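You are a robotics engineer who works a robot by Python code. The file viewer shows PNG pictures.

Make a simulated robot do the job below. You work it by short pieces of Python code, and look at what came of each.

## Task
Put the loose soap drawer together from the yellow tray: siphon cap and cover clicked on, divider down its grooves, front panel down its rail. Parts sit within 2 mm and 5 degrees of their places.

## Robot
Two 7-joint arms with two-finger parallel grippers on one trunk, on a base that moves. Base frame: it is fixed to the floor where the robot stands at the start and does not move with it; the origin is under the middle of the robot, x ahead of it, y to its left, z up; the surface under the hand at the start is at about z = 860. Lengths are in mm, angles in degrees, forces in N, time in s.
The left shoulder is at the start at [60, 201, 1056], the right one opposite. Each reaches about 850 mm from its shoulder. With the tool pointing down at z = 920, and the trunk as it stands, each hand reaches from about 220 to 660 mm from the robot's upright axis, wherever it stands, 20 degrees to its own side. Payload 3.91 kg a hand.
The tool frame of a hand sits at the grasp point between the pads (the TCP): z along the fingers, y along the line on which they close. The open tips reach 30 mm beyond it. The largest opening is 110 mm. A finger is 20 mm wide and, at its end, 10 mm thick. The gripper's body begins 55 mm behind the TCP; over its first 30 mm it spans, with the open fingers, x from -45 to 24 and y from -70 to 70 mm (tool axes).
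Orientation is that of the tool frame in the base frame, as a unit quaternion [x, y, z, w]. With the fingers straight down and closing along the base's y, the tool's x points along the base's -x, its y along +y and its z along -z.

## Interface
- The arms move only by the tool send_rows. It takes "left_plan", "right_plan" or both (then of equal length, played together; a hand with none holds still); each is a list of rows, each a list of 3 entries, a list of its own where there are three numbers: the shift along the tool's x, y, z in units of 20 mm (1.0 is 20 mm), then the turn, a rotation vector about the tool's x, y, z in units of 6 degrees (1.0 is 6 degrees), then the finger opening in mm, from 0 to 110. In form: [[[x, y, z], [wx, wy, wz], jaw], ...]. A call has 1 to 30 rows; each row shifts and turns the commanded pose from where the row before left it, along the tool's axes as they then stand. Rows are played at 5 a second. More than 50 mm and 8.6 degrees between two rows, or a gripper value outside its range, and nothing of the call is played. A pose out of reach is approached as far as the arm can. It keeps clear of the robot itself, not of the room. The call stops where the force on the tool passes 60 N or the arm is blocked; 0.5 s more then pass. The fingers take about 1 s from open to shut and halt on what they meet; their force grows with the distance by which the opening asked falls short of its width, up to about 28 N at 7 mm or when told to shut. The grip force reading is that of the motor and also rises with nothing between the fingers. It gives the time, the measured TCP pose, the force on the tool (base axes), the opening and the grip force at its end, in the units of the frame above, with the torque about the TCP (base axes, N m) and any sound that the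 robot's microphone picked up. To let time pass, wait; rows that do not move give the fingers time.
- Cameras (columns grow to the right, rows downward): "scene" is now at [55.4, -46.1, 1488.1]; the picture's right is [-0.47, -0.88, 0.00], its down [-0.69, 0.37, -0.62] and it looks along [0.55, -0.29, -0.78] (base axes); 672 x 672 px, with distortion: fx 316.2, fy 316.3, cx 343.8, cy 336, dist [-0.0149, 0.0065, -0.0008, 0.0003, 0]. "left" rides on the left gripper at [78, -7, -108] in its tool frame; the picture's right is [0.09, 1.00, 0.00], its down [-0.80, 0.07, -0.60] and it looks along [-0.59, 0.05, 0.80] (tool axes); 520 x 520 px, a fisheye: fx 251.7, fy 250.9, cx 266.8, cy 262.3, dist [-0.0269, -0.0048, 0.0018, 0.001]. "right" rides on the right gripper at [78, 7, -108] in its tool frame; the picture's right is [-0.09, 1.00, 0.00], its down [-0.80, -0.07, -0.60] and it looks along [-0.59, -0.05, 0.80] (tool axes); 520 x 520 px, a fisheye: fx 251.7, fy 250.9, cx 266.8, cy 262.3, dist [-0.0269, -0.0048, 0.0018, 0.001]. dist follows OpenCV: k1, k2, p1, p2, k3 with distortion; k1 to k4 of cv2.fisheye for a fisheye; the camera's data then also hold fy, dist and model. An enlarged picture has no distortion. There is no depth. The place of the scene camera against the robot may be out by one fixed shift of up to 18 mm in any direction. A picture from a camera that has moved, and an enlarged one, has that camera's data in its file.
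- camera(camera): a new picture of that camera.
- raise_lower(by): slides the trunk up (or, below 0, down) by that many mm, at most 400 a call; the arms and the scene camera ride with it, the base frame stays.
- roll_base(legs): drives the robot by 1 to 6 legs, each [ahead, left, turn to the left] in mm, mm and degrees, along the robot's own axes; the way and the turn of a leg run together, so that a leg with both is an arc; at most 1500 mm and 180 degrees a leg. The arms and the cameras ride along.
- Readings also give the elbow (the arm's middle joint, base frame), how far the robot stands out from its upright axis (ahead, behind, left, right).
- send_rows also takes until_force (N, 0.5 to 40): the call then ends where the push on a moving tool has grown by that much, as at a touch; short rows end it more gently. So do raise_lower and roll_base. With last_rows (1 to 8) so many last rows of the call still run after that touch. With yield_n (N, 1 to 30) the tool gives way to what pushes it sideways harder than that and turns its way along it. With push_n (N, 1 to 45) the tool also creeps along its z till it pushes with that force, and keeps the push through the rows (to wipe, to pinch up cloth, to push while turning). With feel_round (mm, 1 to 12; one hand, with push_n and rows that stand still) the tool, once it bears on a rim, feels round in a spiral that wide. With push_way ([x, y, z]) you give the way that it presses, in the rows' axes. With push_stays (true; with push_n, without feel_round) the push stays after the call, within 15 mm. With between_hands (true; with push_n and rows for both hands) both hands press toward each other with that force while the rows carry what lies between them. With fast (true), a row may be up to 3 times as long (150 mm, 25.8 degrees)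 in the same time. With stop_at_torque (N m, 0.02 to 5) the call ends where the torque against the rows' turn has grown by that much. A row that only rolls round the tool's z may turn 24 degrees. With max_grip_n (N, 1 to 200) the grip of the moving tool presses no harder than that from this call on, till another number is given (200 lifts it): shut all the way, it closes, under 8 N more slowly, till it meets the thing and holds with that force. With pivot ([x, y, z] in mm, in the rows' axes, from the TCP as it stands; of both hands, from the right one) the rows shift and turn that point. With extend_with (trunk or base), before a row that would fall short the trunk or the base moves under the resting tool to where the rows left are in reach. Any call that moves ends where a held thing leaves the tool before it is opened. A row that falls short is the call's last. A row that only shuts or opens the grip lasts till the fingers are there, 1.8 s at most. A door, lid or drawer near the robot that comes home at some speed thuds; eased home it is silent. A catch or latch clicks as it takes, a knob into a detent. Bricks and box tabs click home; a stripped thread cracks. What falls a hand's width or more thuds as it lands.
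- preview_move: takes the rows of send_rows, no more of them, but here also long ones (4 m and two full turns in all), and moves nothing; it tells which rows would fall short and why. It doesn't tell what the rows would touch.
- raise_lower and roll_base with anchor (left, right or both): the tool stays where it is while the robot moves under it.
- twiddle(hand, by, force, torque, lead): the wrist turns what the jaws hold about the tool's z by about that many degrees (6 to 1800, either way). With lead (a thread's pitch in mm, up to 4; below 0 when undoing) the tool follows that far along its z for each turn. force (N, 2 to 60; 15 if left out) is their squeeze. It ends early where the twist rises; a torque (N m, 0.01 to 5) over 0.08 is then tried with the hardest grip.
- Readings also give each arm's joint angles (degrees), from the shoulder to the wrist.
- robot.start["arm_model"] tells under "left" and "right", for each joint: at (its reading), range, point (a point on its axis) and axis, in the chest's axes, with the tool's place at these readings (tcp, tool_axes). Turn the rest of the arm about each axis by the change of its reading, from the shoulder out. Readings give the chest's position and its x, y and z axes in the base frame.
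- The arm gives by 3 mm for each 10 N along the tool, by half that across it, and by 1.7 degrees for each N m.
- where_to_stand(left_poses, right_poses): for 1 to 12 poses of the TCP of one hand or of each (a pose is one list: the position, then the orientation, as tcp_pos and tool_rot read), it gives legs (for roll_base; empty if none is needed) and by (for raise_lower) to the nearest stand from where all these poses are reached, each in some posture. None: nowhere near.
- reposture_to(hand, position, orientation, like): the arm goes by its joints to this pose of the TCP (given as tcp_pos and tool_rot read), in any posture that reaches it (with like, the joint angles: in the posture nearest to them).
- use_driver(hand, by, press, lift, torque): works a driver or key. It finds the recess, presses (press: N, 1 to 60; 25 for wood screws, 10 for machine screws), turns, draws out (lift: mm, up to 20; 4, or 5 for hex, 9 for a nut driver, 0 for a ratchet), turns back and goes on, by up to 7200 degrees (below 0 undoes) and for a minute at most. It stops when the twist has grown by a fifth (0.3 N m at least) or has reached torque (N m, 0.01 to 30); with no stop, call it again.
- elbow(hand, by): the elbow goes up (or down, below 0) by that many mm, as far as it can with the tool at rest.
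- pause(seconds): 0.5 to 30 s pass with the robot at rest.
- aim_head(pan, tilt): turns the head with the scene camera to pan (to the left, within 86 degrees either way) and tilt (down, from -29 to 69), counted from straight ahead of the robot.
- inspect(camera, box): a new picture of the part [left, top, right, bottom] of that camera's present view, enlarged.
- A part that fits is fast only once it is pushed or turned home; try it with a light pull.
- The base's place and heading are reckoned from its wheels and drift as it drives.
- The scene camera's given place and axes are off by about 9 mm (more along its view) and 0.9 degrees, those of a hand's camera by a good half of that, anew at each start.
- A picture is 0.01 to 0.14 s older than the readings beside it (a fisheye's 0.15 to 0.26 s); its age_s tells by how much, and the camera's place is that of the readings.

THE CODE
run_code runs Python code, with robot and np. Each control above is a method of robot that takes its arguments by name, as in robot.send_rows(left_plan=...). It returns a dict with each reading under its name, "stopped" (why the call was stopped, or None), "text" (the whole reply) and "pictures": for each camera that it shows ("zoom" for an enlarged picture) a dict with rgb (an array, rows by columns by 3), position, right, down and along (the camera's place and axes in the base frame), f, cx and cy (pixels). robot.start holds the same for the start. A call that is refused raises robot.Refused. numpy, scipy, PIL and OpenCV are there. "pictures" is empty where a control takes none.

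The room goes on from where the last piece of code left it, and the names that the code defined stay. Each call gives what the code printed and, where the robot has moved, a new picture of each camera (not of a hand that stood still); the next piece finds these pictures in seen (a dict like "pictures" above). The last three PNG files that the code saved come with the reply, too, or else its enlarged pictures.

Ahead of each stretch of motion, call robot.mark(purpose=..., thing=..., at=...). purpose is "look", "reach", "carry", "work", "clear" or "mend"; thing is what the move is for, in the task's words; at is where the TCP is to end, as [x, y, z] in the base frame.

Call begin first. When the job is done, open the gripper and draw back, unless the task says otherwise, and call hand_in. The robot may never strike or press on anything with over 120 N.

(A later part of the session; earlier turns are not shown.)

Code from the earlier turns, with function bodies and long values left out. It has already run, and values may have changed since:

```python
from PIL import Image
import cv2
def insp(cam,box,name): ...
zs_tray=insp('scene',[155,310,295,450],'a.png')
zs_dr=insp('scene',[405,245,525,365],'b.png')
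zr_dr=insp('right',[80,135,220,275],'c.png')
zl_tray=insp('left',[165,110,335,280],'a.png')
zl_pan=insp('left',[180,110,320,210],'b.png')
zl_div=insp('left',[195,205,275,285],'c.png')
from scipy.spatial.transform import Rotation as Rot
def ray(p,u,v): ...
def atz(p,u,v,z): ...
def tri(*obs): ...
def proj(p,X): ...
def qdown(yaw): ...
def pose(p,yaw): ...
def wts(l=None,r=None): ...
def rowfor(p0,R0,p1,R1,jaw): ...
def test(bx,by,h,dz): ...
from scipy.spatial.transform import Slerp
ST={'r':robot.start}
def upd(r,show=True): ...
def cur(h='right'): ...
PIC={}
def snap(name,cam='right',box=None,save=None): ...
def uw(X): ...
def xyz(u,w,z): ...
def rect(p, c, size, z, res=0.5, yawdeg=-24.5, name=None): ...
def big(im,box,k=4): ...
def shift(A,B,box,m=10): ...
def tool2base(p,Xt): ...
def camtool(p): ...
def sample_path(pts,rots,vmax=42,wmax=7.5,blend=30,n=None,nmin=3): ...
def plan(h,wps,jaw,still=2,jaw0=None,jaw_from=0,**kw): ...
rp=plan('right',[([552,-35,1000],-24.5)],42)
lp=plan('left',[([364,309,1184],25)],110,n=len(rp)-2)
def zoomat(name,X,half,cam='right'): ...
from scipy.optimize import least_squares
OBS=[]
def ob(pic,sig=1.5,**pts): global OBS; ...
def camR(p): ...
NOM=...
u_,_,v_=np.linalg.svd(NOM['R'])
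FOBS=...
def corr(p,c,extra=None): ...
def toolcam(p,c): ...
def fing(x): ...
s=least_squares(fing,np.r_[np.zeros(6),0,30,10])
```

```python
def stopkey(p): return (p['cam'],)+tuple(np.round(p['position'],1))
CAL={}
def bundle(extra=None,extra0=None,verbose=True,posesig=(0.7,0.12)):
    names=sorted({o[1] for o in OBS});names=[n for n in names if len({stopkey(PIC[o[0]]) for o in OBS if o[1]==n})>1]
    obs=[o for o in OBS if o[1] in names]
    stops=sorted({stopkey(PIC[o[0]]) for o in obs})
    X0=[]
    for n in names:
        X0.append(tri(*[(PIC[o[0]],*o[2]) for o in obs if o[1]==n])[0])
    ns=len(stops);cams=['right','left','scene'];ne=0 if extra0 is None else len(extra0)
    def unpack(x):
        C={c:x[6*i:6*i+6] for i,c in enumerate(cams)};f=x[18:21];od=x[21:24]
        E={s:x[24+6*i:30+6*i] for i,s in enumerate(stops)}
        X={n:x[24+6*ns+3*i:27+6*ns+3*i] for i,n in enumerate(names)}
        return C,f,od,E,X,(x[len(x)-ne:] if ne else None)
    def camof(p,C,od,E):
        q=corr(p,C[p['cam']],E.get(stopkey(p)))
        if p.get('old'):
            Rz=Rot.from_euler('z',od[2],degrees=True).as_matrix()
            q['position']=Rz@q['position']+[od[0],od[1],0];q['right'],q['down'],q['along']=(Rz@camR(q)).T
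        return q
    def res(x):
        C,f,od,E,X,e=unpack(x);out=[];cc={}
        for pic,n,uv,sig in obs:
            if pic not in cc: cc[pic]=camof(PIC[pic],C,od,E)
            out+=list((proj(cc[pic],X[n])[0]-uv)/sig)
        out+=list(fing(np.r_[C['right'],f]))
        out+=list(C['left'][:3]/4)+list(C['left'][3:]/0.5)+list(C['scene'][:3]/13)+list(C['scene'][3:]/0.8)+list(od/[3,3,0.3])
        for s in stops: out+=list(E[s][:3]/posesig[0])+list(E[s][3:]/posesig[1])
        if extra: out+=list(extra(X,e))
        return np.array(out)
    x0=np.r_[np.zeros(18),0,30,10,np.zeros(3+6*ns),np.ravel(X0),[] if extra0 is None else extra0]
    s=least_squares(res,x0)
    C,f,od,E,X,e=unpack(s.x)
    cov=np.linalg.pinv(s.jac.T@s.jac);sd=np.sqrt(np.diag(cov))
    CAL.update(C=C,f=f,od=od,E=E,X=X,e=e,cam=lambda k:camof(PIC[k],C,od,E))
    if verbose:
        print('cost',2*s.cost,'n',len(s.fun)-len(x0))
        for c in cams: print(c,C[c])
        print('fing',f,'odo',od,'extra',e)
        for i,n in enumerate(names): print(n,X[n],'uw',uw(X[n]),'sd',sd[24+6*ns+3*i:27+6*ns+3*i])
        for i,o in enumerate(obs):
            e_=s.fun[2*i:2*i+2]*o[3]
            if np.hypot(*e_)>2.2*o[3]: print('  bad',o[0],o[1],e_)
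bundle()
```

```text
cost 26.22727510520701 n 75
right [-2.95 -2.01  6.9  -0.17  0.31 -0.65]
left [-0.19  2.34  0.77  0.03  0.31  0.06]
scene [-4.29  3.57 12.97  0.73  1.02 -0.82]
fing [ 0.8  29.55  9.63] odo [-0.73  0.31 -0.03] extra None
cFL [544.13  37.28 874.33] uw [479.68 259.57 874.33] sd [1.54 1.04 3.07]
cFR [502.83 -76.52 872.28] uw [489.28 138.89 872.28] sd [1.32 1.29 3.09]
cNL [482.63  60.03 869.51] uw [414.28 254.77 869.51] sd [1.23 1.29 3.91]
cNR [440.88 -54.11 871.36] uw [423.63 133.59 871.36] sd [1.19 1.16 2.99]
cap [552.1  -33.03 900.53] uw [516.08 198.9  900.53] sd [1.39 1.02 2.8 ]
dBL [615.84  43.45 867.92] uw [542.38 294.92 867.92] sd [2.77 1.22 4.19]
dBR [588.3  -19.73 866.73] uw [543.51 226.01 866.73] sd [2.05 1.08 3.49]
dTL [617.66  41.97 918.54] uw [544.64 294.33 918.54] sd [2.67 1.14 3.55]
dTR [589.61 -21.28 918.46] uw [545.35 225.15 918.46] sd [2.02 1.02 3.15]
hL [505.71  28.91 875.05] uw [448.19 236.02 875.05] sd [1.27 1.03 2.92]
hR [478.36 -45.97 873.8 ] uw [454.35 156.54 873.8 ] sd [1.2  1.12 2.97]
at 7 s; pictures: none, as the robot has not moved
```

```python
def intool(pic,u,v,axis,val):
    q=toolcam(PIC[pic],CAL['C']['right']);o,d=ray(q,u,v);return o+d*(val-o[axis])/d[axis]
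for uv in [(22,197),(57,185),(497,165),(463,163),(85,108),(425,86)]: print(uv,intool('r2f',*uv,0,9.6))
q=CAL['cam']('r2cap');print('cap dia',np.linalg.norm(atz(q,232,309,899)-atz(q,341,309,899)))
robot.mark(purpose='reach',thing='siphon cap',at=[552.1,-33,917])
rp=plan('right',[([552.1,-33,917],-24.5)],34,vmax=22)
r=upd(robot.send_rows(right_plan=rp))
snap('r3');zoomat('r3cov',[492,-11,875],110);zoomat('r3cap',[552,-33,890],60);snap('s3t',cam='scene',box=[150,360,230,440])
```

```text
(22, 197) [  9.6  -35.68   0.17]
(57, 185) [  9.6  -30.84   2.94]
(497, 165) [ 9.6  35.69  0.96]
(463, 163) [ 9.6  30.93  2.08]
(85, 108) [  9.6  -30.62  27.93]
(425, 86) [ 9.6  29.7  27.74]
cap dia 17.999035805619354
t 9.1 stopped None
right [551.2, -35.4, 917.1] yaw,pitch,roll [-24.71, 0.14, -0.09] F [0.2, 0.3, 1.2] T [0.01, 0.0, -0.02] w 34.3 g 0.0
  joints [-26.2, 67.7, 6.7, 69.7, -28.6, 56.7, 73.0] chest [37.0, -112.6, 1126.9]
  >> left_mean force: [0.23, 0.3, 0.28]
  >> right_mean force: [-0.04, 0.17, -0.18]
at 9 s; pictures: scene, right, r3cov.png, r3cap.png, s3t.png
```

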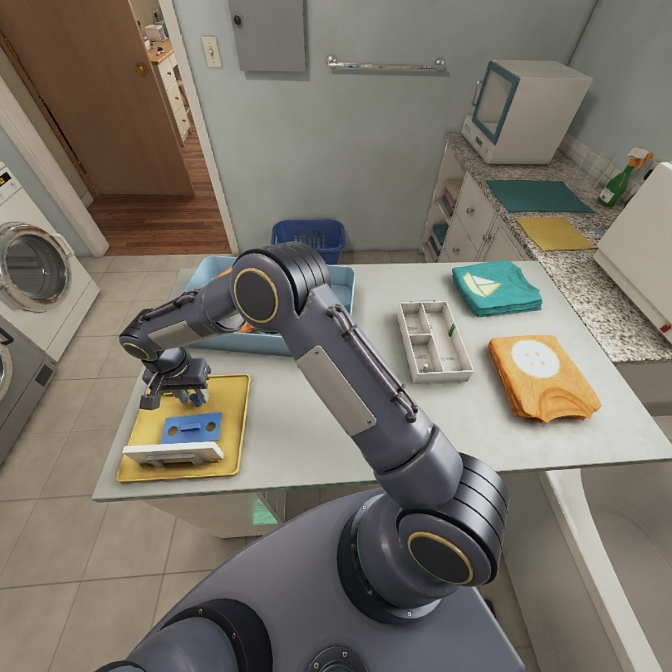

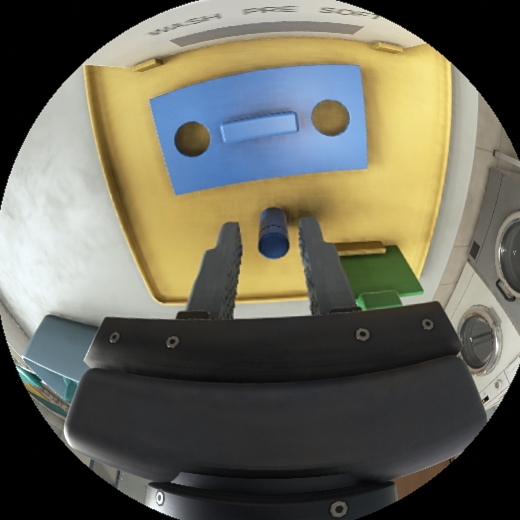

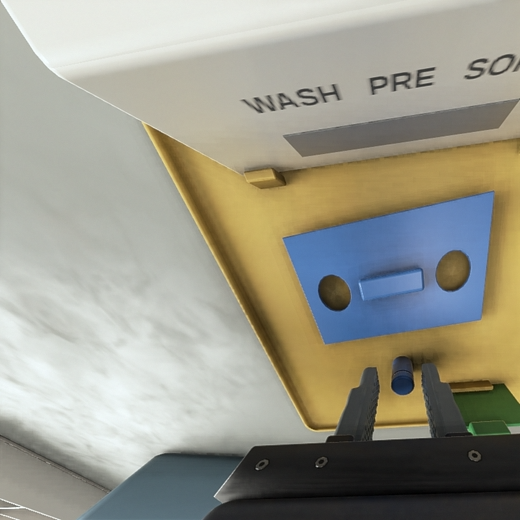

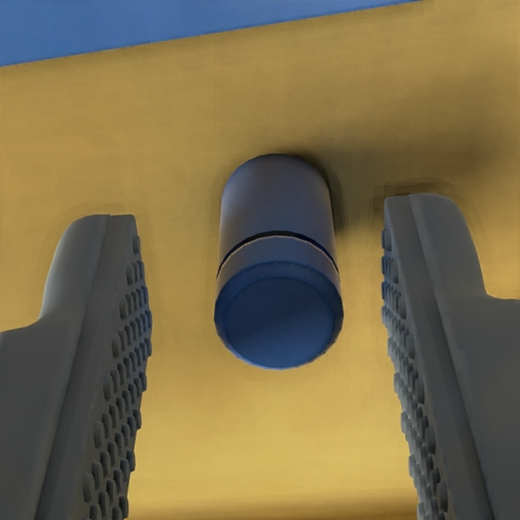

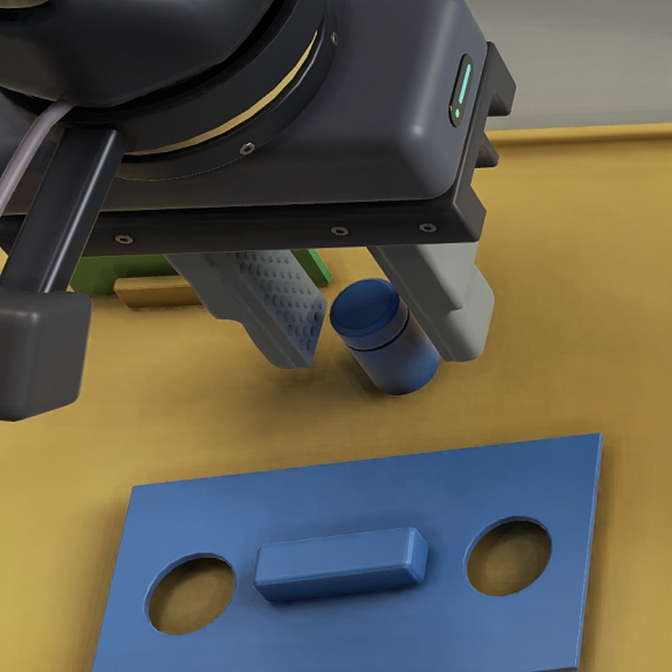

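```python
ob('r3cap',cap=(279,314))
ob('r3cov',cNR=(283,238),cNL=(494,191),cFL=(482,319),cFR=(325,344),hR=(334,293),hL=(453,271))
FOBS+=[('r3cap',(10,-1,34.3),(134,215)),('r3cap',(10,1,34.3),(385,197))]
bundle()
print('cap in tool',intool('r3cap',279,314,2,917.1-CAL['X']['cap'][2]))
snap('r3cov2',box=[140,50,380,210]);snap('r3div',box=[320,225,440,325])
```

```text
cost 30.33905733598781 n 93
right [-2.7  -1.94  7.11 -0.14  0.23 -0.66]
left [-0.12  2.51  1.15  0.08  0.27  0.06]
scene [-4.81  3.48 14.42  0.71  1.01 -0.83]
fing [ 0.72 29.53  9.62] odo [-0.62  0.36 -0.04] extra None
cFL [543.82  37.14 874.87] uw [479.45 259.31 874.87] sd [1.18 0.74 2.46]
cFR [502.51 -76.42 873.05] uw [488.95 138.85 873.05] sd [0.94 0.99 2.36]
cNL [482.49  59.84 871.4 ] uw [414.23 254.53 871.4 ] sd [0.84 1.03 2.94]
cNR [440.76 -54.09 872.17] uw [423.5  133.56 872.17] sd [0.83 0.88 2.28]
cap [551.83 -33.02 900.7 ] uw [515.83 198.79 900.7 ] sd [1.04 0.72 2.08]
dBL [615.24  43.22 868.53] uw [541.92 294.46 868.53] sd [2.38 0.9  3.66]
dBR [587.79 -19.75 867.31] uw [543.06 225.78 867.31] sd [1.66 0.76 2.89]
dTL [617.17  41.78 918.91] uw [544.27 293.96 918.91] sd [2.38 0.85 3.13]
dTR [589.24 -21.29 918.77] uw [545.01 224.98 918.77] sd [1.71 0.74 2.64]
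hL [505.6   28.77 875.39] uw [448.14 235.85 875.39] sd [0.92 0.74 2.31]
hR [478.18 -45.95 874.4 ] uw [454.18 156.48 874.4 ] sd [0.82 0.83 2.28]
cap in tool [-0.17  1.96 16.4 ]
at 9 s; pictures: r3cov2.png, r3div.png
```

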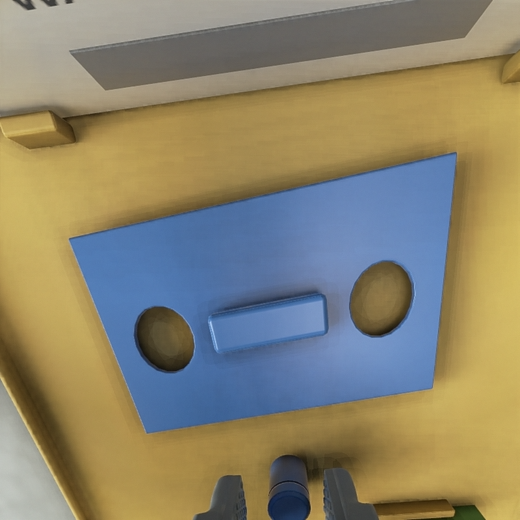

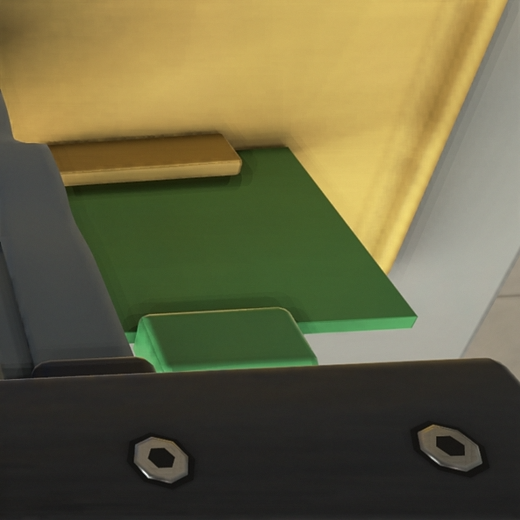

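```python
ob('r3cov2',cNR=(69,239),cNL=(456,152),cFL=(433,388),cFR=(148,433),hR=(164,339),hL=(382,298))
ob('r3div',dBL=(288,147),dTL=(417,317))
Z=[0,0,0]
robot.mark(purpose='reach',thing='siphon cap',at=[551.9,-33.3,917])
r=upd(robot.send_rows(right_plan=[[[0,2/20,0],Z,28],[Z,Z,0],[Z,Z,0]]))
zoomat('r4cap',[552,-33,890],45);snap('s4t',cam='scene',box=[160,370,220,430])
```

```text
t 10.6 stopped None
right [551.8, -31.8, 916.2] yaw,pitch,roll [-24.71, 0.16, -0.2] F [-0.5, 0.0, -0.4] T [0.03, -0.02, 0.01] w 17.0 g 28.1
  joints [-26.3, 68.1, 6.7, 69.1, -28.5, 57.0, 72.9] chest [37.0, -112.6, 1126.9]
  >> left_mean force: [-0.22, -0.07, 0.19]
  >> right_mean force: [0.02, 0.17, -0.11]
at 11 s; pictures: scene, right, r4cap.png, s4t.png
```

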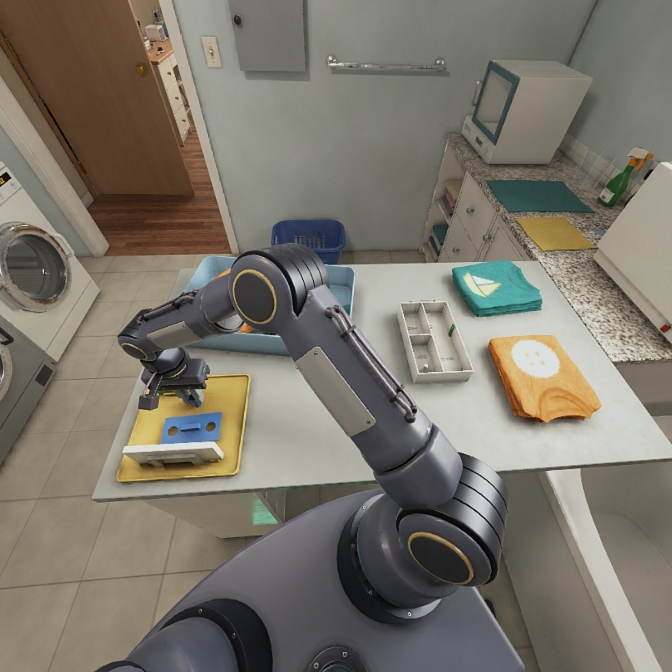

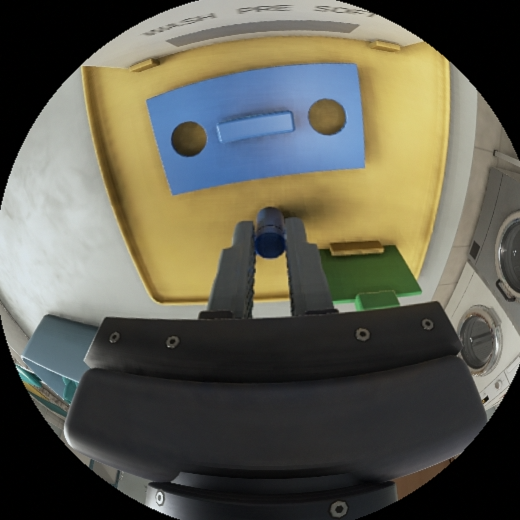

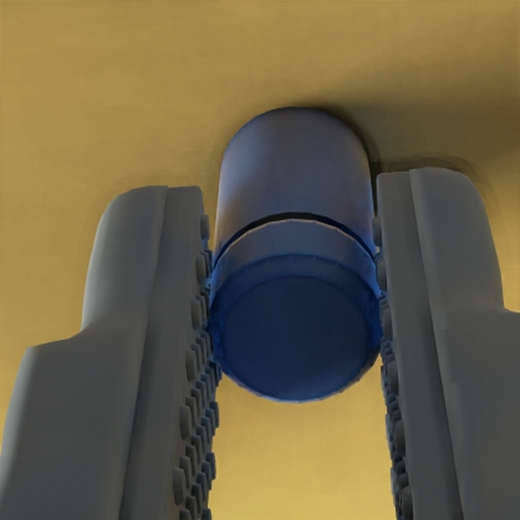

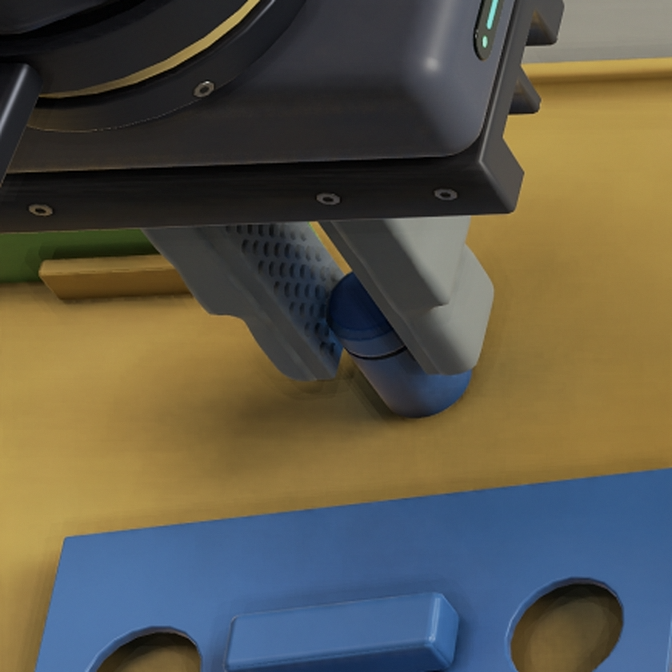

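```python
PIC['zr_dr']['old']=True
q=CAL['cam']('zr_dr');print('peg',atz(q,382,246,893),'basket',uw(atz(CAL['cam']('s2'),348,340,945)))
robot.mark(purpose='carry',thing='siphon cap',at=[379,-560,1000])
rp=plan('right',[([545,-45,1010],-24.5),([379,-560,1005],-24.5)],0,blend=70)
print(len(rp),robot.preview_move(right_plan=rp)['text'])
r=upd(robot.send_rows(right_plan=rp))
snap('r5');snap('r5cap',box=[226,170,316,260]);snap('r5dr',box=[130,110,330,310]);snap('s5d',cam='scene',box=[385,290,485,390])
```

```text
peg [ 381.97 -561.32  893.  ] basket [ 626.66 -157.58  945.  ]
20 every row is in reach
t 15.3 stopped None
right [379.0, -561.1, 1001.6] yaw,pitch,roll [-24.24, -0.1, 0.45] F [0.4, 0.9, 0.5] T [-0.02, -0.01, 0.01] w 17.0 g 27.7
  joints [32.7, 14.5, -3.9, 107.7, -20.1, 47.6, 0.3] chest [36.8, -112.7, 1125.2]
  >> left_mean force: [-0.16, 0.14, 0.2]
  >> right_mean force: [0.17, -0.21, -0.07]
at 15 s; pictures: scene, right, r5cap.png, r5dr.png, s5d.png
```

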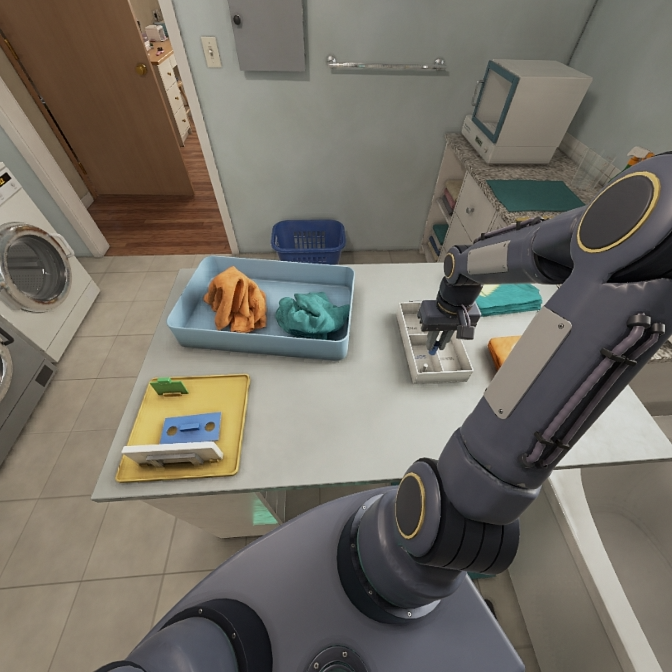

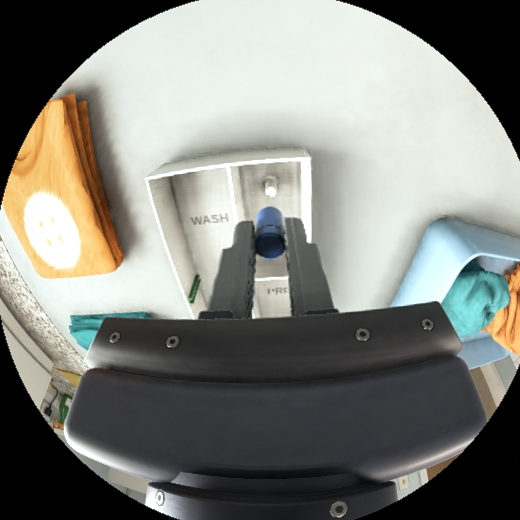

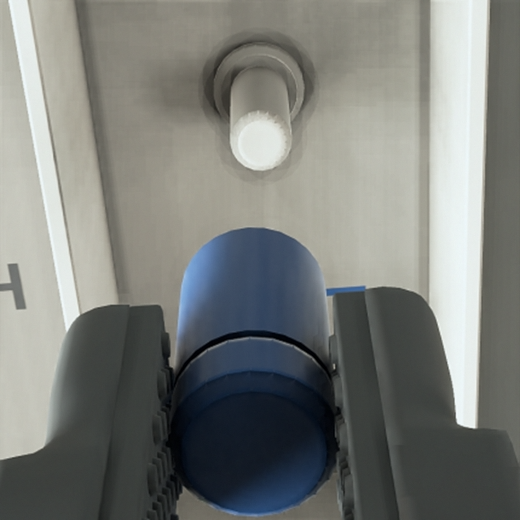

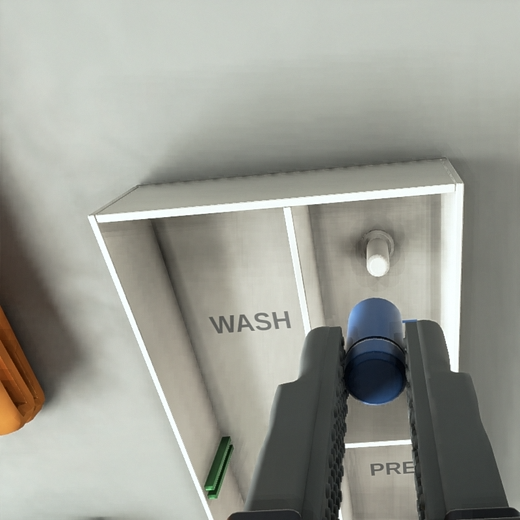

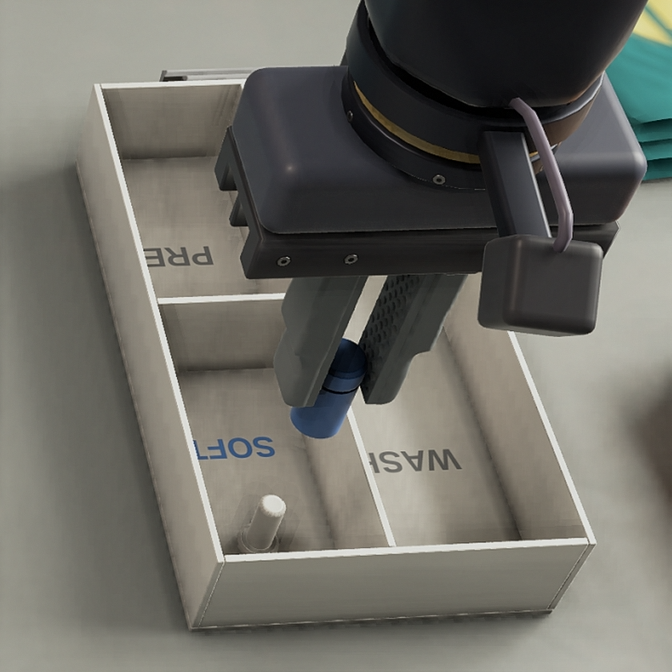

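```python
snap('r5nr',box=[135,140,245,200]);snap('r5nl',box=[225,135,325,205]);snap('r5gr',box=[175,255,305,320])
```

```text
at 15 s; pictures: r5nr.png, r5nl.png, r5gr.png
```

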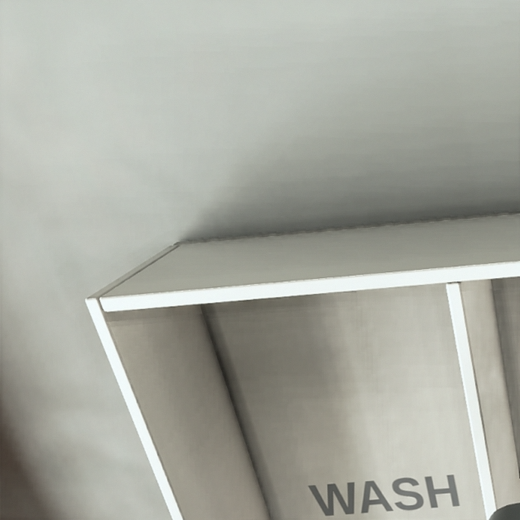

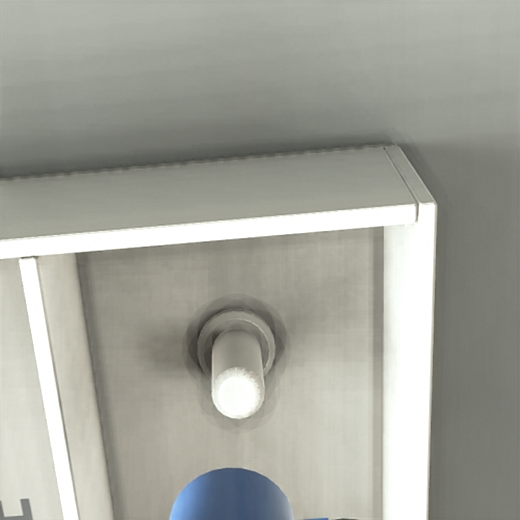

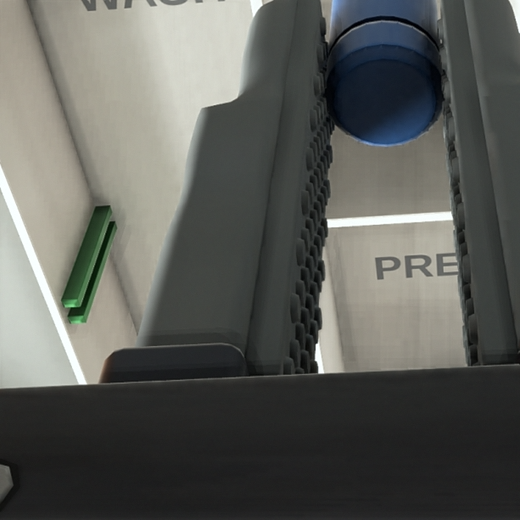

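View /workdir/runs/start0/s2d.png

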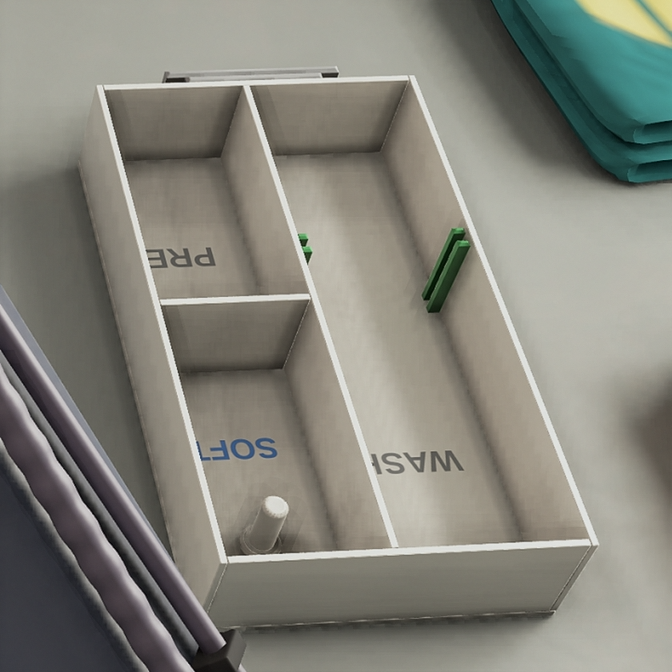

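```python
ob('r5nr',NR=(85,300),NRb=(177,243),nT=(453,284))
ob('r5nl',NL=(437,203),NLb=(398,146),nT=(28,258),peg=(238,393))
ob('r5cap',peg=(261,141))
ob('s2d',NL=(221,563),NR=(598,544),FR=(413,76),FL=(98,86),nT=(394,547),peg=(275,506),NRb=(555,612))
ob('s5d',NL=(219,561),NR=(596,542),FL=(95,84),nT=(391,545),peg=(273,504),NLb=(190,629),NRb=(552,611))
ob('zr_dr',NL=(436,219),NR=(171,127),FR=(205,464),nT=(317,183),peg=(382,246),NLb=(456,200),NRb=(224,115))
ob('zs_dr',NL=(269,464),NR=(579,453),FR=(394,103),FL=(134,110),nT=(411,454),peg=(303,430),NLb=(236,533),NRb=(533,522))
def ex(X,e):
    o=[]
    for n in ('NL','NR','FR','FL','nT'): o.append((X[n][2]-e[0])/0.3)
    for n in ('NL','NR'): o+=list((X[n][:2]-X[n+'b'][:2])/0.5)+[(X[n+'b'][2]-e[1])/0.5]
    for n in ('cFL','cFR','cNL','cNR','hL','hR'): o.append((X[n][2]-e[2])/0.5)
    a=X['NL']-X['NR'];b=X['FR']-X['NR']
    o+=list((X['FL']-X['FR']-a)[:2]/0.3)+[a@b/240/0.3]
    return o
bundle(ex,[910,860,874])
q=CAL['cam']('r5nl');pg=CAL['X']['peg']
print('collar',[atz(q,236,346,z) for z in (864,867,870)], 'peg dia',np.linalg.norm(atz(q,213,393,pg[2]-2)-atz(q,264,393,pg[2]-2)))
# cap in tool: silhouette overlay
def circ(c,r,n=60):
    a=np.linspace(0,2*np.pi,n);return np.array(c)+np.stack([r*np.cos(a),r*np.sin(a),0*a],1)
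def draw(im,q,X,col=(255,0,0),closed=False,k=1):
    pts=(proj(q,X)+0.5)*k-0.5;cv2.polylines(im,[np.round(pts*16).astype(np.int32)],closed,col,1,cv2.LINE_AA,4)
print('top',intool('r5cap',253,450,2,15.7),'bottom apex',[intool('r5cap',254,228,2,z) for z in (48,50,52,54)])
q=toolcam(PIC['r5cap'],CAL['C']['right']);im=cv2.resize(PIC['r5cap']['rgb'],None,fx=2,fy=2,interpolation=cv2.INTER_CUBIC)
c=intool('r5cap',253,450,2,15.7)
for z,rr in ((15.7,7.3),(17.5,9),(51,9)): draw(im,q,circ([c[0],c[1],z],rr),k=2)
Image.fromarray(im).save('a.png')
```

```text
cost 54.52895770839277 n 176
right [-2.38 -1.61  7.19 -0.    0.12 -0.69]
left [-0.44  3.44  1.59  0.21  0.29  0.07]
scene [-7.41  1.6  13.35  0.62  1.23 -0.97]
fing [ 0.72 29.56  9.61] odo [-0.88  0.7  -0.05] extra [909.4  861.17 873.8 ]
FL [ 581.22 -615.55  909.41] uw [ 784.15 -319.1   909.41] sd [1.43 1.35 1.59]
FR [ 524.6  -742.18  909.37] uw [ 785.15 -457.8   909.37] sd [1.39 1.6  1.59]
NL [ 363.18 -517.86  909.42] uw [ 545.23 -320.62  909.42] sd [0.88 0.8  1.56]
NLb [ 363.54 -517.87  861.21] uw [ 545.56 -320.48  861.21] sd [0.94 0.87 1.68]
NR [ 306.48 -644.58  909.44] uw [ 546.18 -459.45  909.44] sd [0.93 1.13 1.57]
NRb [ 306.5  -644.46  861.12] uw [ 546.16 -459.33  861.12] sd [1.   1.19 1.71]
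cFL [544.27  37.16 873.87] uw [479.86 259.52 873.87] sd [0.86 0.68 1.56]
cFR [502.43 -76.43 873.62] uw [488.89 138.81 873.62] sd [0.76 0.72 1.52]
cNL [482.46  59.38 873.71] uw [414.39 254.11 873.71] sd [0.74 0.76 1.57]
cNR [440.76 -54.13 873.55] uw [423.52 133.52 873.55] sd [0.7  0.7  1.52]
cap [551.99 -33.1  900.32] uw [516.01 198.79 900.32] sd [0.87 0.63 1.66]
dBL [616.07  43.23 866.95] uw [542.67 294.82 866.95] sd [1.62 0.8  2.33]
dBR [588.   -19.89 866.72] uw [543.3  225.74 866.72] sd [1.31 0.68 2.21]
dTL [617.46  41.71 918.46] uw [544.57 294.01 918.46] sd [1.31 0.71 1.7 ]
dTR [589.41 -21.37 918.52] uw [545.2  224.98 918.52] sd [1.45 0.66 2.24]
hL [505.87  28.98 874.08] uw [448.3  236.15 874.08] sd [0.76 0.67 1.55]
hR [478.22 -46.09 873.98] uw [454.27 156.37 873.98] sd [0.71 0.67 1.53]
nT [ 339.59 -577.88  909.35] uw [ 548.65 -385.02  909.35] sd [0.87 0.91 1.59]
peg [ 381.49 -562.12  890.14] uw [ 580.25 -353.31  890.14] sd [0.99 0.93 1.77]
collar [array([ 381.25, -562.05,  864.  ]), array([ 380.36, -561.62,  867.  ]), array([ 379.47, -561.19,  870.  ])] peg dia 9.640732247169902
top [-0.49 -0.18 15.7 ] bottom apex [array([ 9.55,  0.79, 48.  ]), array([ 8.67,  0.74, 50.  ]), array([ 7.79,  0.69, 52.  ]), array([ 6.91,  0.64, 54.  ])]
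at 15 s; pictures: a.png
```

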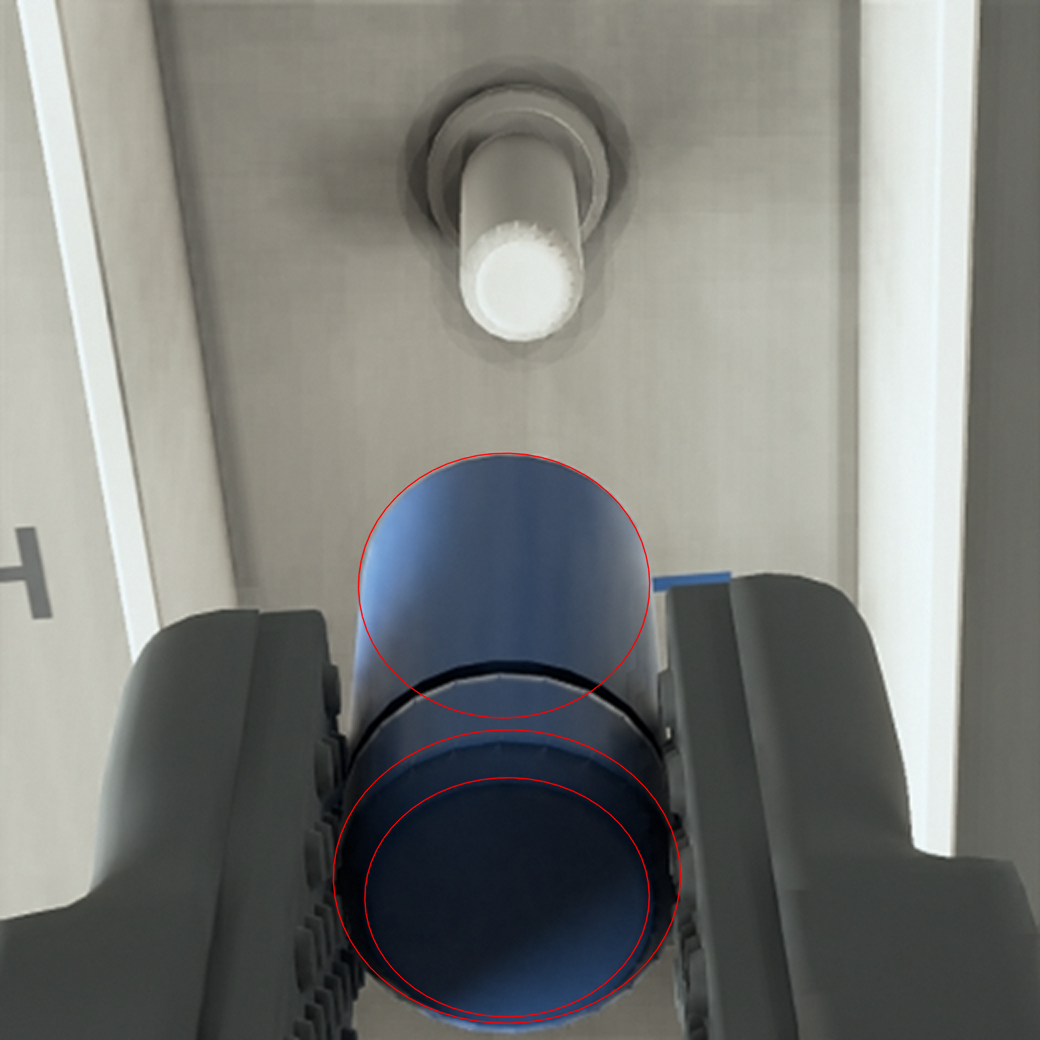

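```python
def truetool(k):
    # tool pose implied by the fitted camera pose of picture k
    q=CAL['cam'](k);t=toolcam(PIC[k],CAL['C']['right'])
    R=camR(q)@camR(t).T;return q['position']-R@t['position'],Rot.from_matrix(R)
def eul(R): return (R*Rot.from_quat([0,1,0,0]).inv()).as_euler('zyx',degrees=True)
def plan_from(k,wps,jaw,**kw):
    p,R=truetool(k);old=ST['r'];ST['r']=dict(old,right_tcp_pos=p,right_tool_rot=R.as_quat())
    try: return plan('right',wps,jaw,**kw)
    finally: ST['r']=old
p,R=truetool('r5cap');print(p,eul(R))
tg=xyz(579.5,-353.1,948)
robot.mark(purpose='carry',thing='siphon cap',at=list(tg))
r=upd(robot.send_rows(right_plan=plan_from('r5cap',[(tg,-24.5)],0,vmax=18)))
snap('r6');snap('r6dr',box=[110,110,340,260]);snap('r6cap',box=[226,170,316,260]);snap('s6d',cam='scene',box=[400,335,460,395])
```

```text
[ 377.3  -562.42 1001.43] [-24.45  -0.16   0.24]
t 17.0 stopped None
right [382.5, -559.3, 948.6] yaw,pitch,roll [-24.35, 0.34, 0.07] F [-0.3, 0.2, -0.1] T [-0.01, 0.02, -0.01] w 17.0 g 28.0
  joints [32.9, 21.9, -5.6, 109.0, -22.3, 38.9, 2.6] chest [36.8, -112.7, 1125.2]
  >> left_mean force: [-0.12, 0.14, 0.17]
  >> right_mean force: [0.19, -0.24, -0.22]
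at 17 s; pictures: scene, right, r6dr.png, r6cap.png, s6d.png
```

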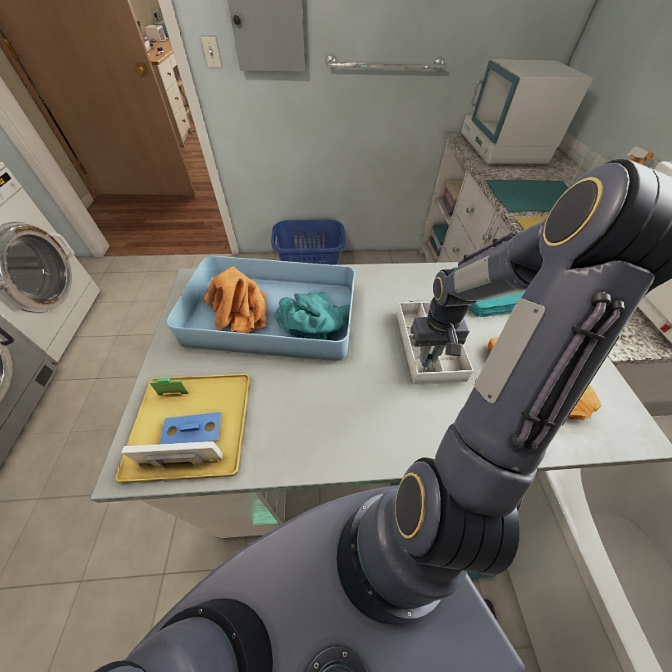

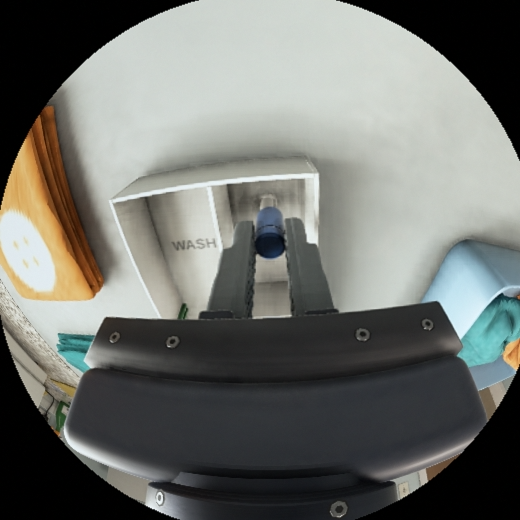

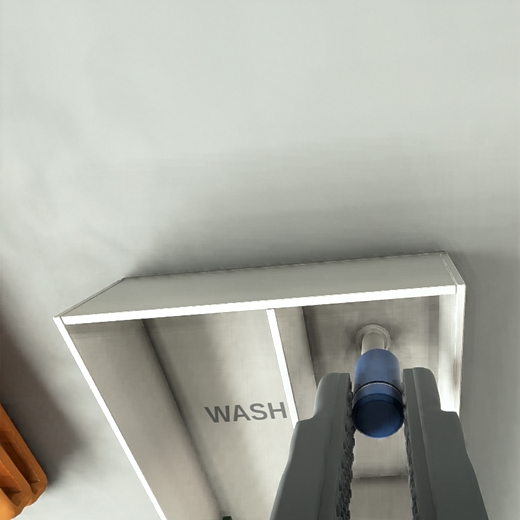

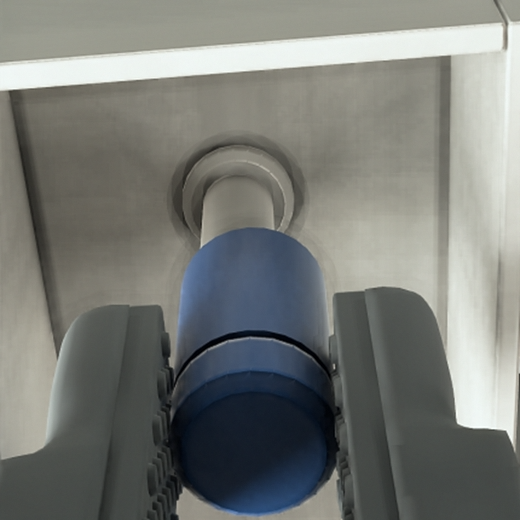

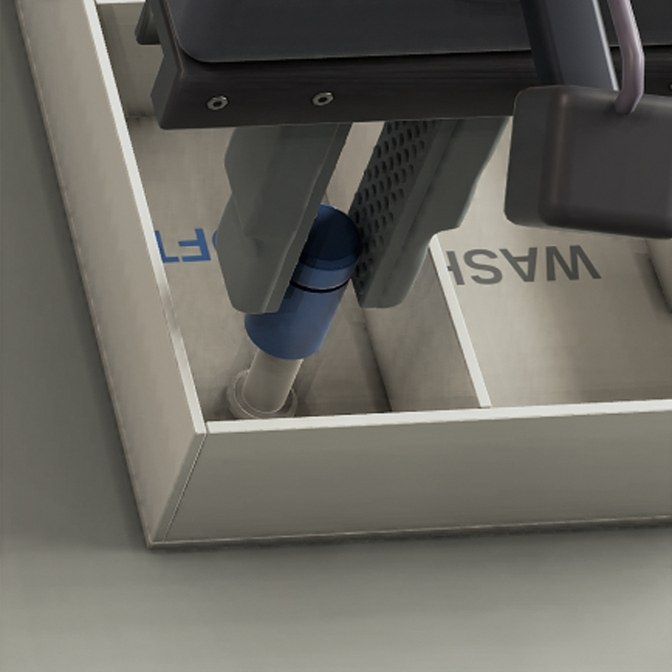

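```python
ob('r6dr',NR=(53,318),NRb=(124,278),NL=(466,285),NLb=(445,252),nT=(271,309))
ob('r5cap',col=(259,89));ob('r5nl',col=(236,346));ob('r6cap',col=(238,198));ob('s6d',col=(263,395),NL=(196,434),NLb=(148,546),nT=(485,408))
ex0=ex
def ex(X,e): return ex0(X,e)+list((X['col'][:2]-X['peg'][:2])/0.3)
bundle(ex,[910,860,874],verbose=False)
print(CAL['C']['right'],CAL['X']['peg'],CAL['X']['col'],CAL['e'])
p,R=truetool('r6cap');print(p,eul(R));print('peg in tool',R.inv().apply(CAL['X']['peg']-p),'collar',R.inv().apply(CAL['X']['col']-p))
q=CAL['cam']('r6cap');im=cv2.resize(PIC['r6cap']['rgb'],None,fx=2,fy=2,interpolation=cv2.INTER_CUBIC)
draw(im,q,circ(CAL['X']['col'],9),k=2);draw(im,q,circ(CAL['X']['peg'],5),k=2)
draw(im,toolcam(PIC['r6cap'],CAL['C']['right']),circ([-0.7,-0.2,50.5],9),col=(0,255,0),k=2)
Image.fromarray(im).save('a.png')
```

```text
[-2.44 -1.95  7.11 -0.14  0.14 -0.68] [ 381.25 -561.94  891.2 ] [ 381.03 -561.85  867.01] [909.73 861.22 873.93]
[ 381.31 -559.57  948.67] [-24.31   0.16  -0.07]
peg in tool [-1.04 -2.05 57.47] collar [-0.85 -2.01 81.67]
at 17 s; pictures: a.png
```

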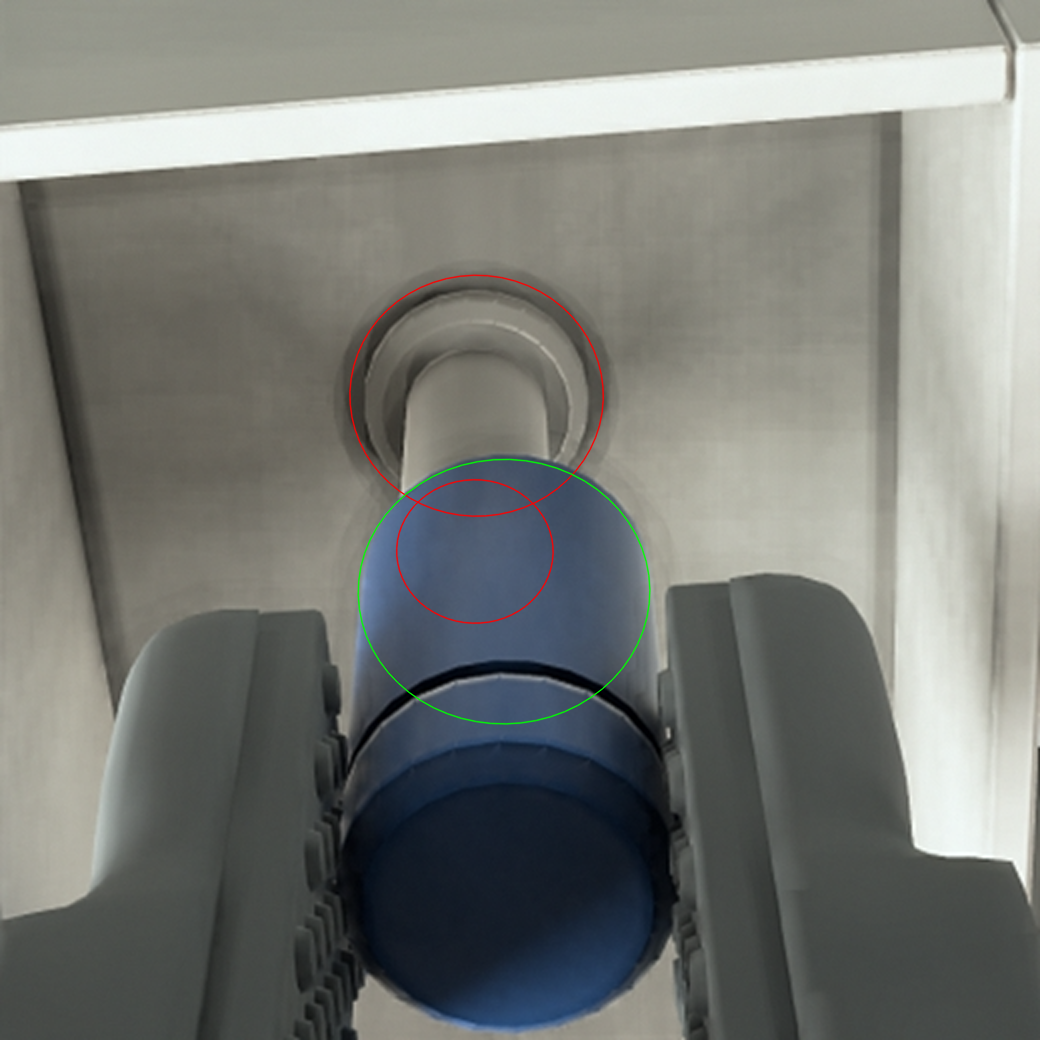

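```python
robot.mark(purpose='carry',thing='siphon cap',at=[381,-561.8,917])
rows=[[[-0.4/20,-1.85/20,2/20],Z,0],[[0,0,2/20],Z,0]]+[[[0,0,3/20],Z,0]]*10
r=upd(robot.send_rows(right_plan=rows,until_force=5))
print(r['text'])
snap('r7cap',box=[226,170,316,260]);snap('s7d',cam='scene',box=[400,335,460,395])
```

```text
t 20.0 stopped stopped in row 12 (right hand): the force on the tool changed by as much as was asked; the commanded pose now lies on the row's line, as far along as the tool got
right [382.2, -561.8, 918.7] yaw,pitch,roll [-24.35, 0.25, -0.06] F [-0.2, -0.1, -0.7] T [-0.04, -0.03, 0.0] w 17.0 g 28.1
  joints [33.7, 26.1, -6.6, 109.0, -23.0, 34.2, 2.9] chest [36.9, -112.8, 1125.1]
  >> heard: snap
clock: 20.0
left_tcp_pos: [362.4, 311.3, 1183.5]
left_tool_rot: [-0.216, 0.976, -0.002, 0.0]
left_force: [0.0, 0.3, -0.1]
left_wrist_torque: [0.0, 0.01, 0.01]
left_grip_width: 110.1
left_grasp_force: 0.1
left_joint angles: [-2.1, -3.9, -24.9, 96.0, -20.1, 80.0, 4.2]
left_elbow: [71.6, 206.1, 1442.6]
right_tcp_pos: [382.2, -561.8, 918.7]
right_tool_rot: [0.211, 0.978, -0.001, -0.002]
right_force: [-0.2, -0.1, -0.7]
right_wrist_torque: [-0.04, -0.03, 0.0]
right_grip_width: 17.0
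right_grasp_force: 28.1
right_joint angles: [33.7, 26.1, -6.6, 109.0, -23.0, 34.2, 2.9]
right_elbow: [218.7, -493.6, 1383.2]
right joints allow a turn about the tool's z of: [240.0, -200.0]
trunk travel left (down, up): [-570.0, 20.0]
robot x, y, heading: [31.7, -114.5, 0.2]
stands out: [403.0, 287.0, 493.0, 509.0]
chest position: [36.9, -112.8, 1125.1]
chest axes: [[1.0, 0.0001, -0.0011], [-0.0001, 1.0, 0.0002], [0.0011, -0.0002, 1.0]]
head pan, tilt: [-28.3, 51.6]
heard: snap
stopped in row 12 (right hand): the force on the tool changed by as much as was asked; the commanded pose now lies on the row's line, as far along as the tool got
at 20 s; pictures: scene, right, r7cap.png, s7d.png
```

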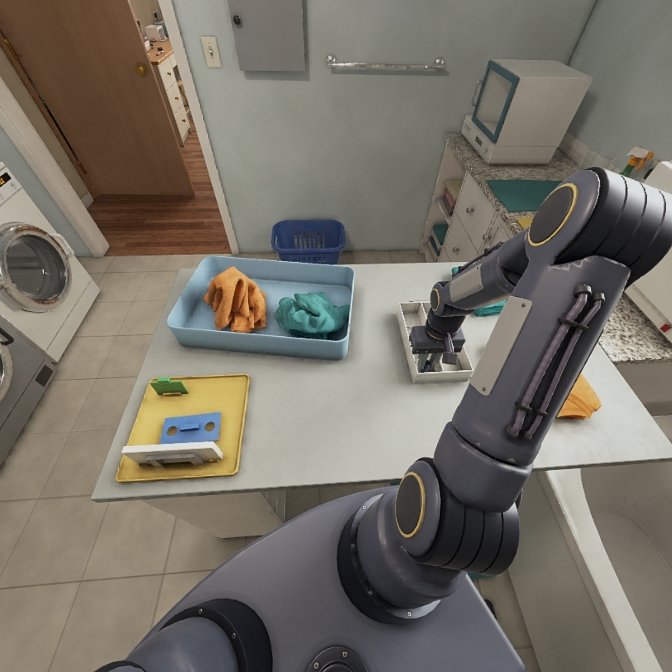

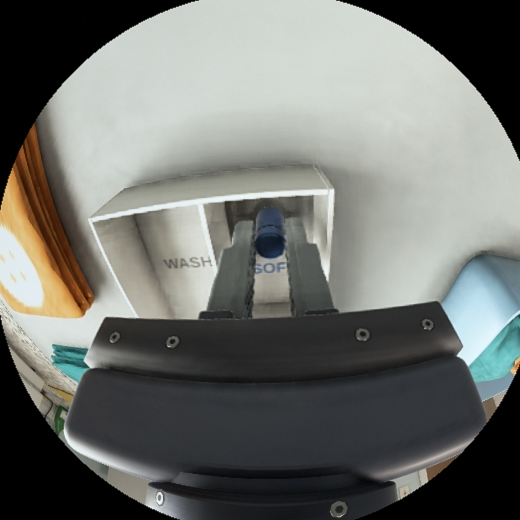

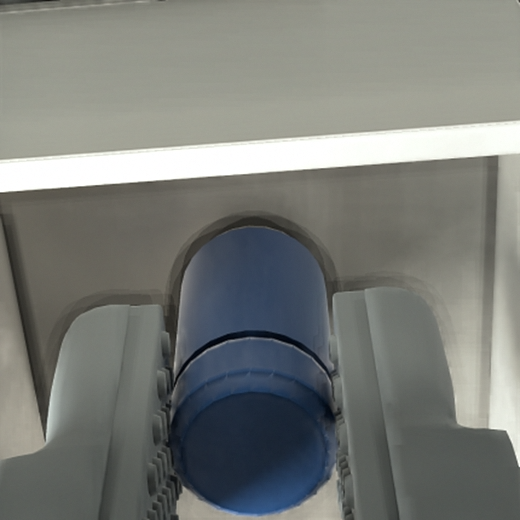

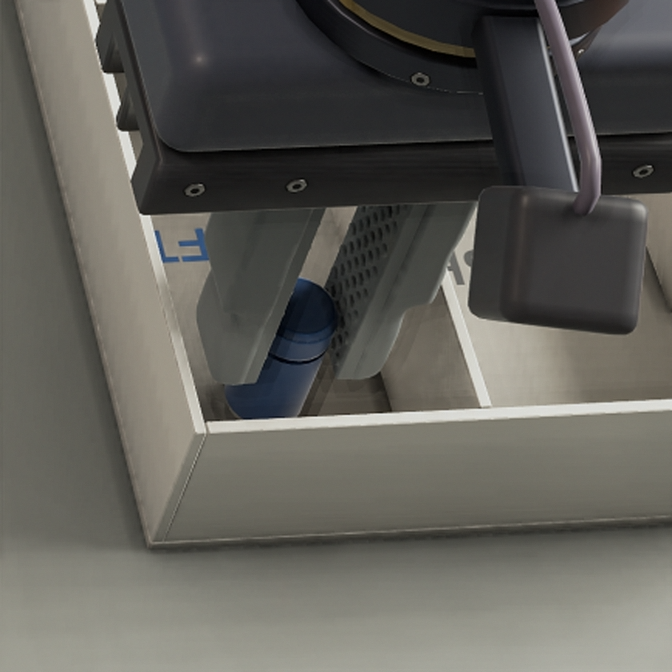

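```python
robot.mark(purpose='work',thing='siphon cap',at=[381.5,-561.8,917])
r=upd(robot.send_rows(right_plan=[[[0,0,1/20],Z,0]]*5,until_force=9))
snap('r8cap',box=[226,170,316,260]);snap('r8dr',box=[80,150,340,290])
```

```text
t 21.6 stopped stopped in row 5 (right hand): the force on the tool changed by as much as was asked; the commanded pose now lies on the row's line, as far along as the tool got
right [382.2, -561.8, 918.7] yaw,pitch,roll [-24.35, 0.25, -0.06] F [-0.6, -0.9, 2.3] T [-0.06, 0.01, -0.03] w 17.0 g 28.0
  joints [33.6, 26.1, -6.6, 109.0, -23.0, 34.2, 2.9] chest [36.7, -112.7, 1125.1]
at 22 s; pictures: scene, r8cap.png, r8dr.png
```

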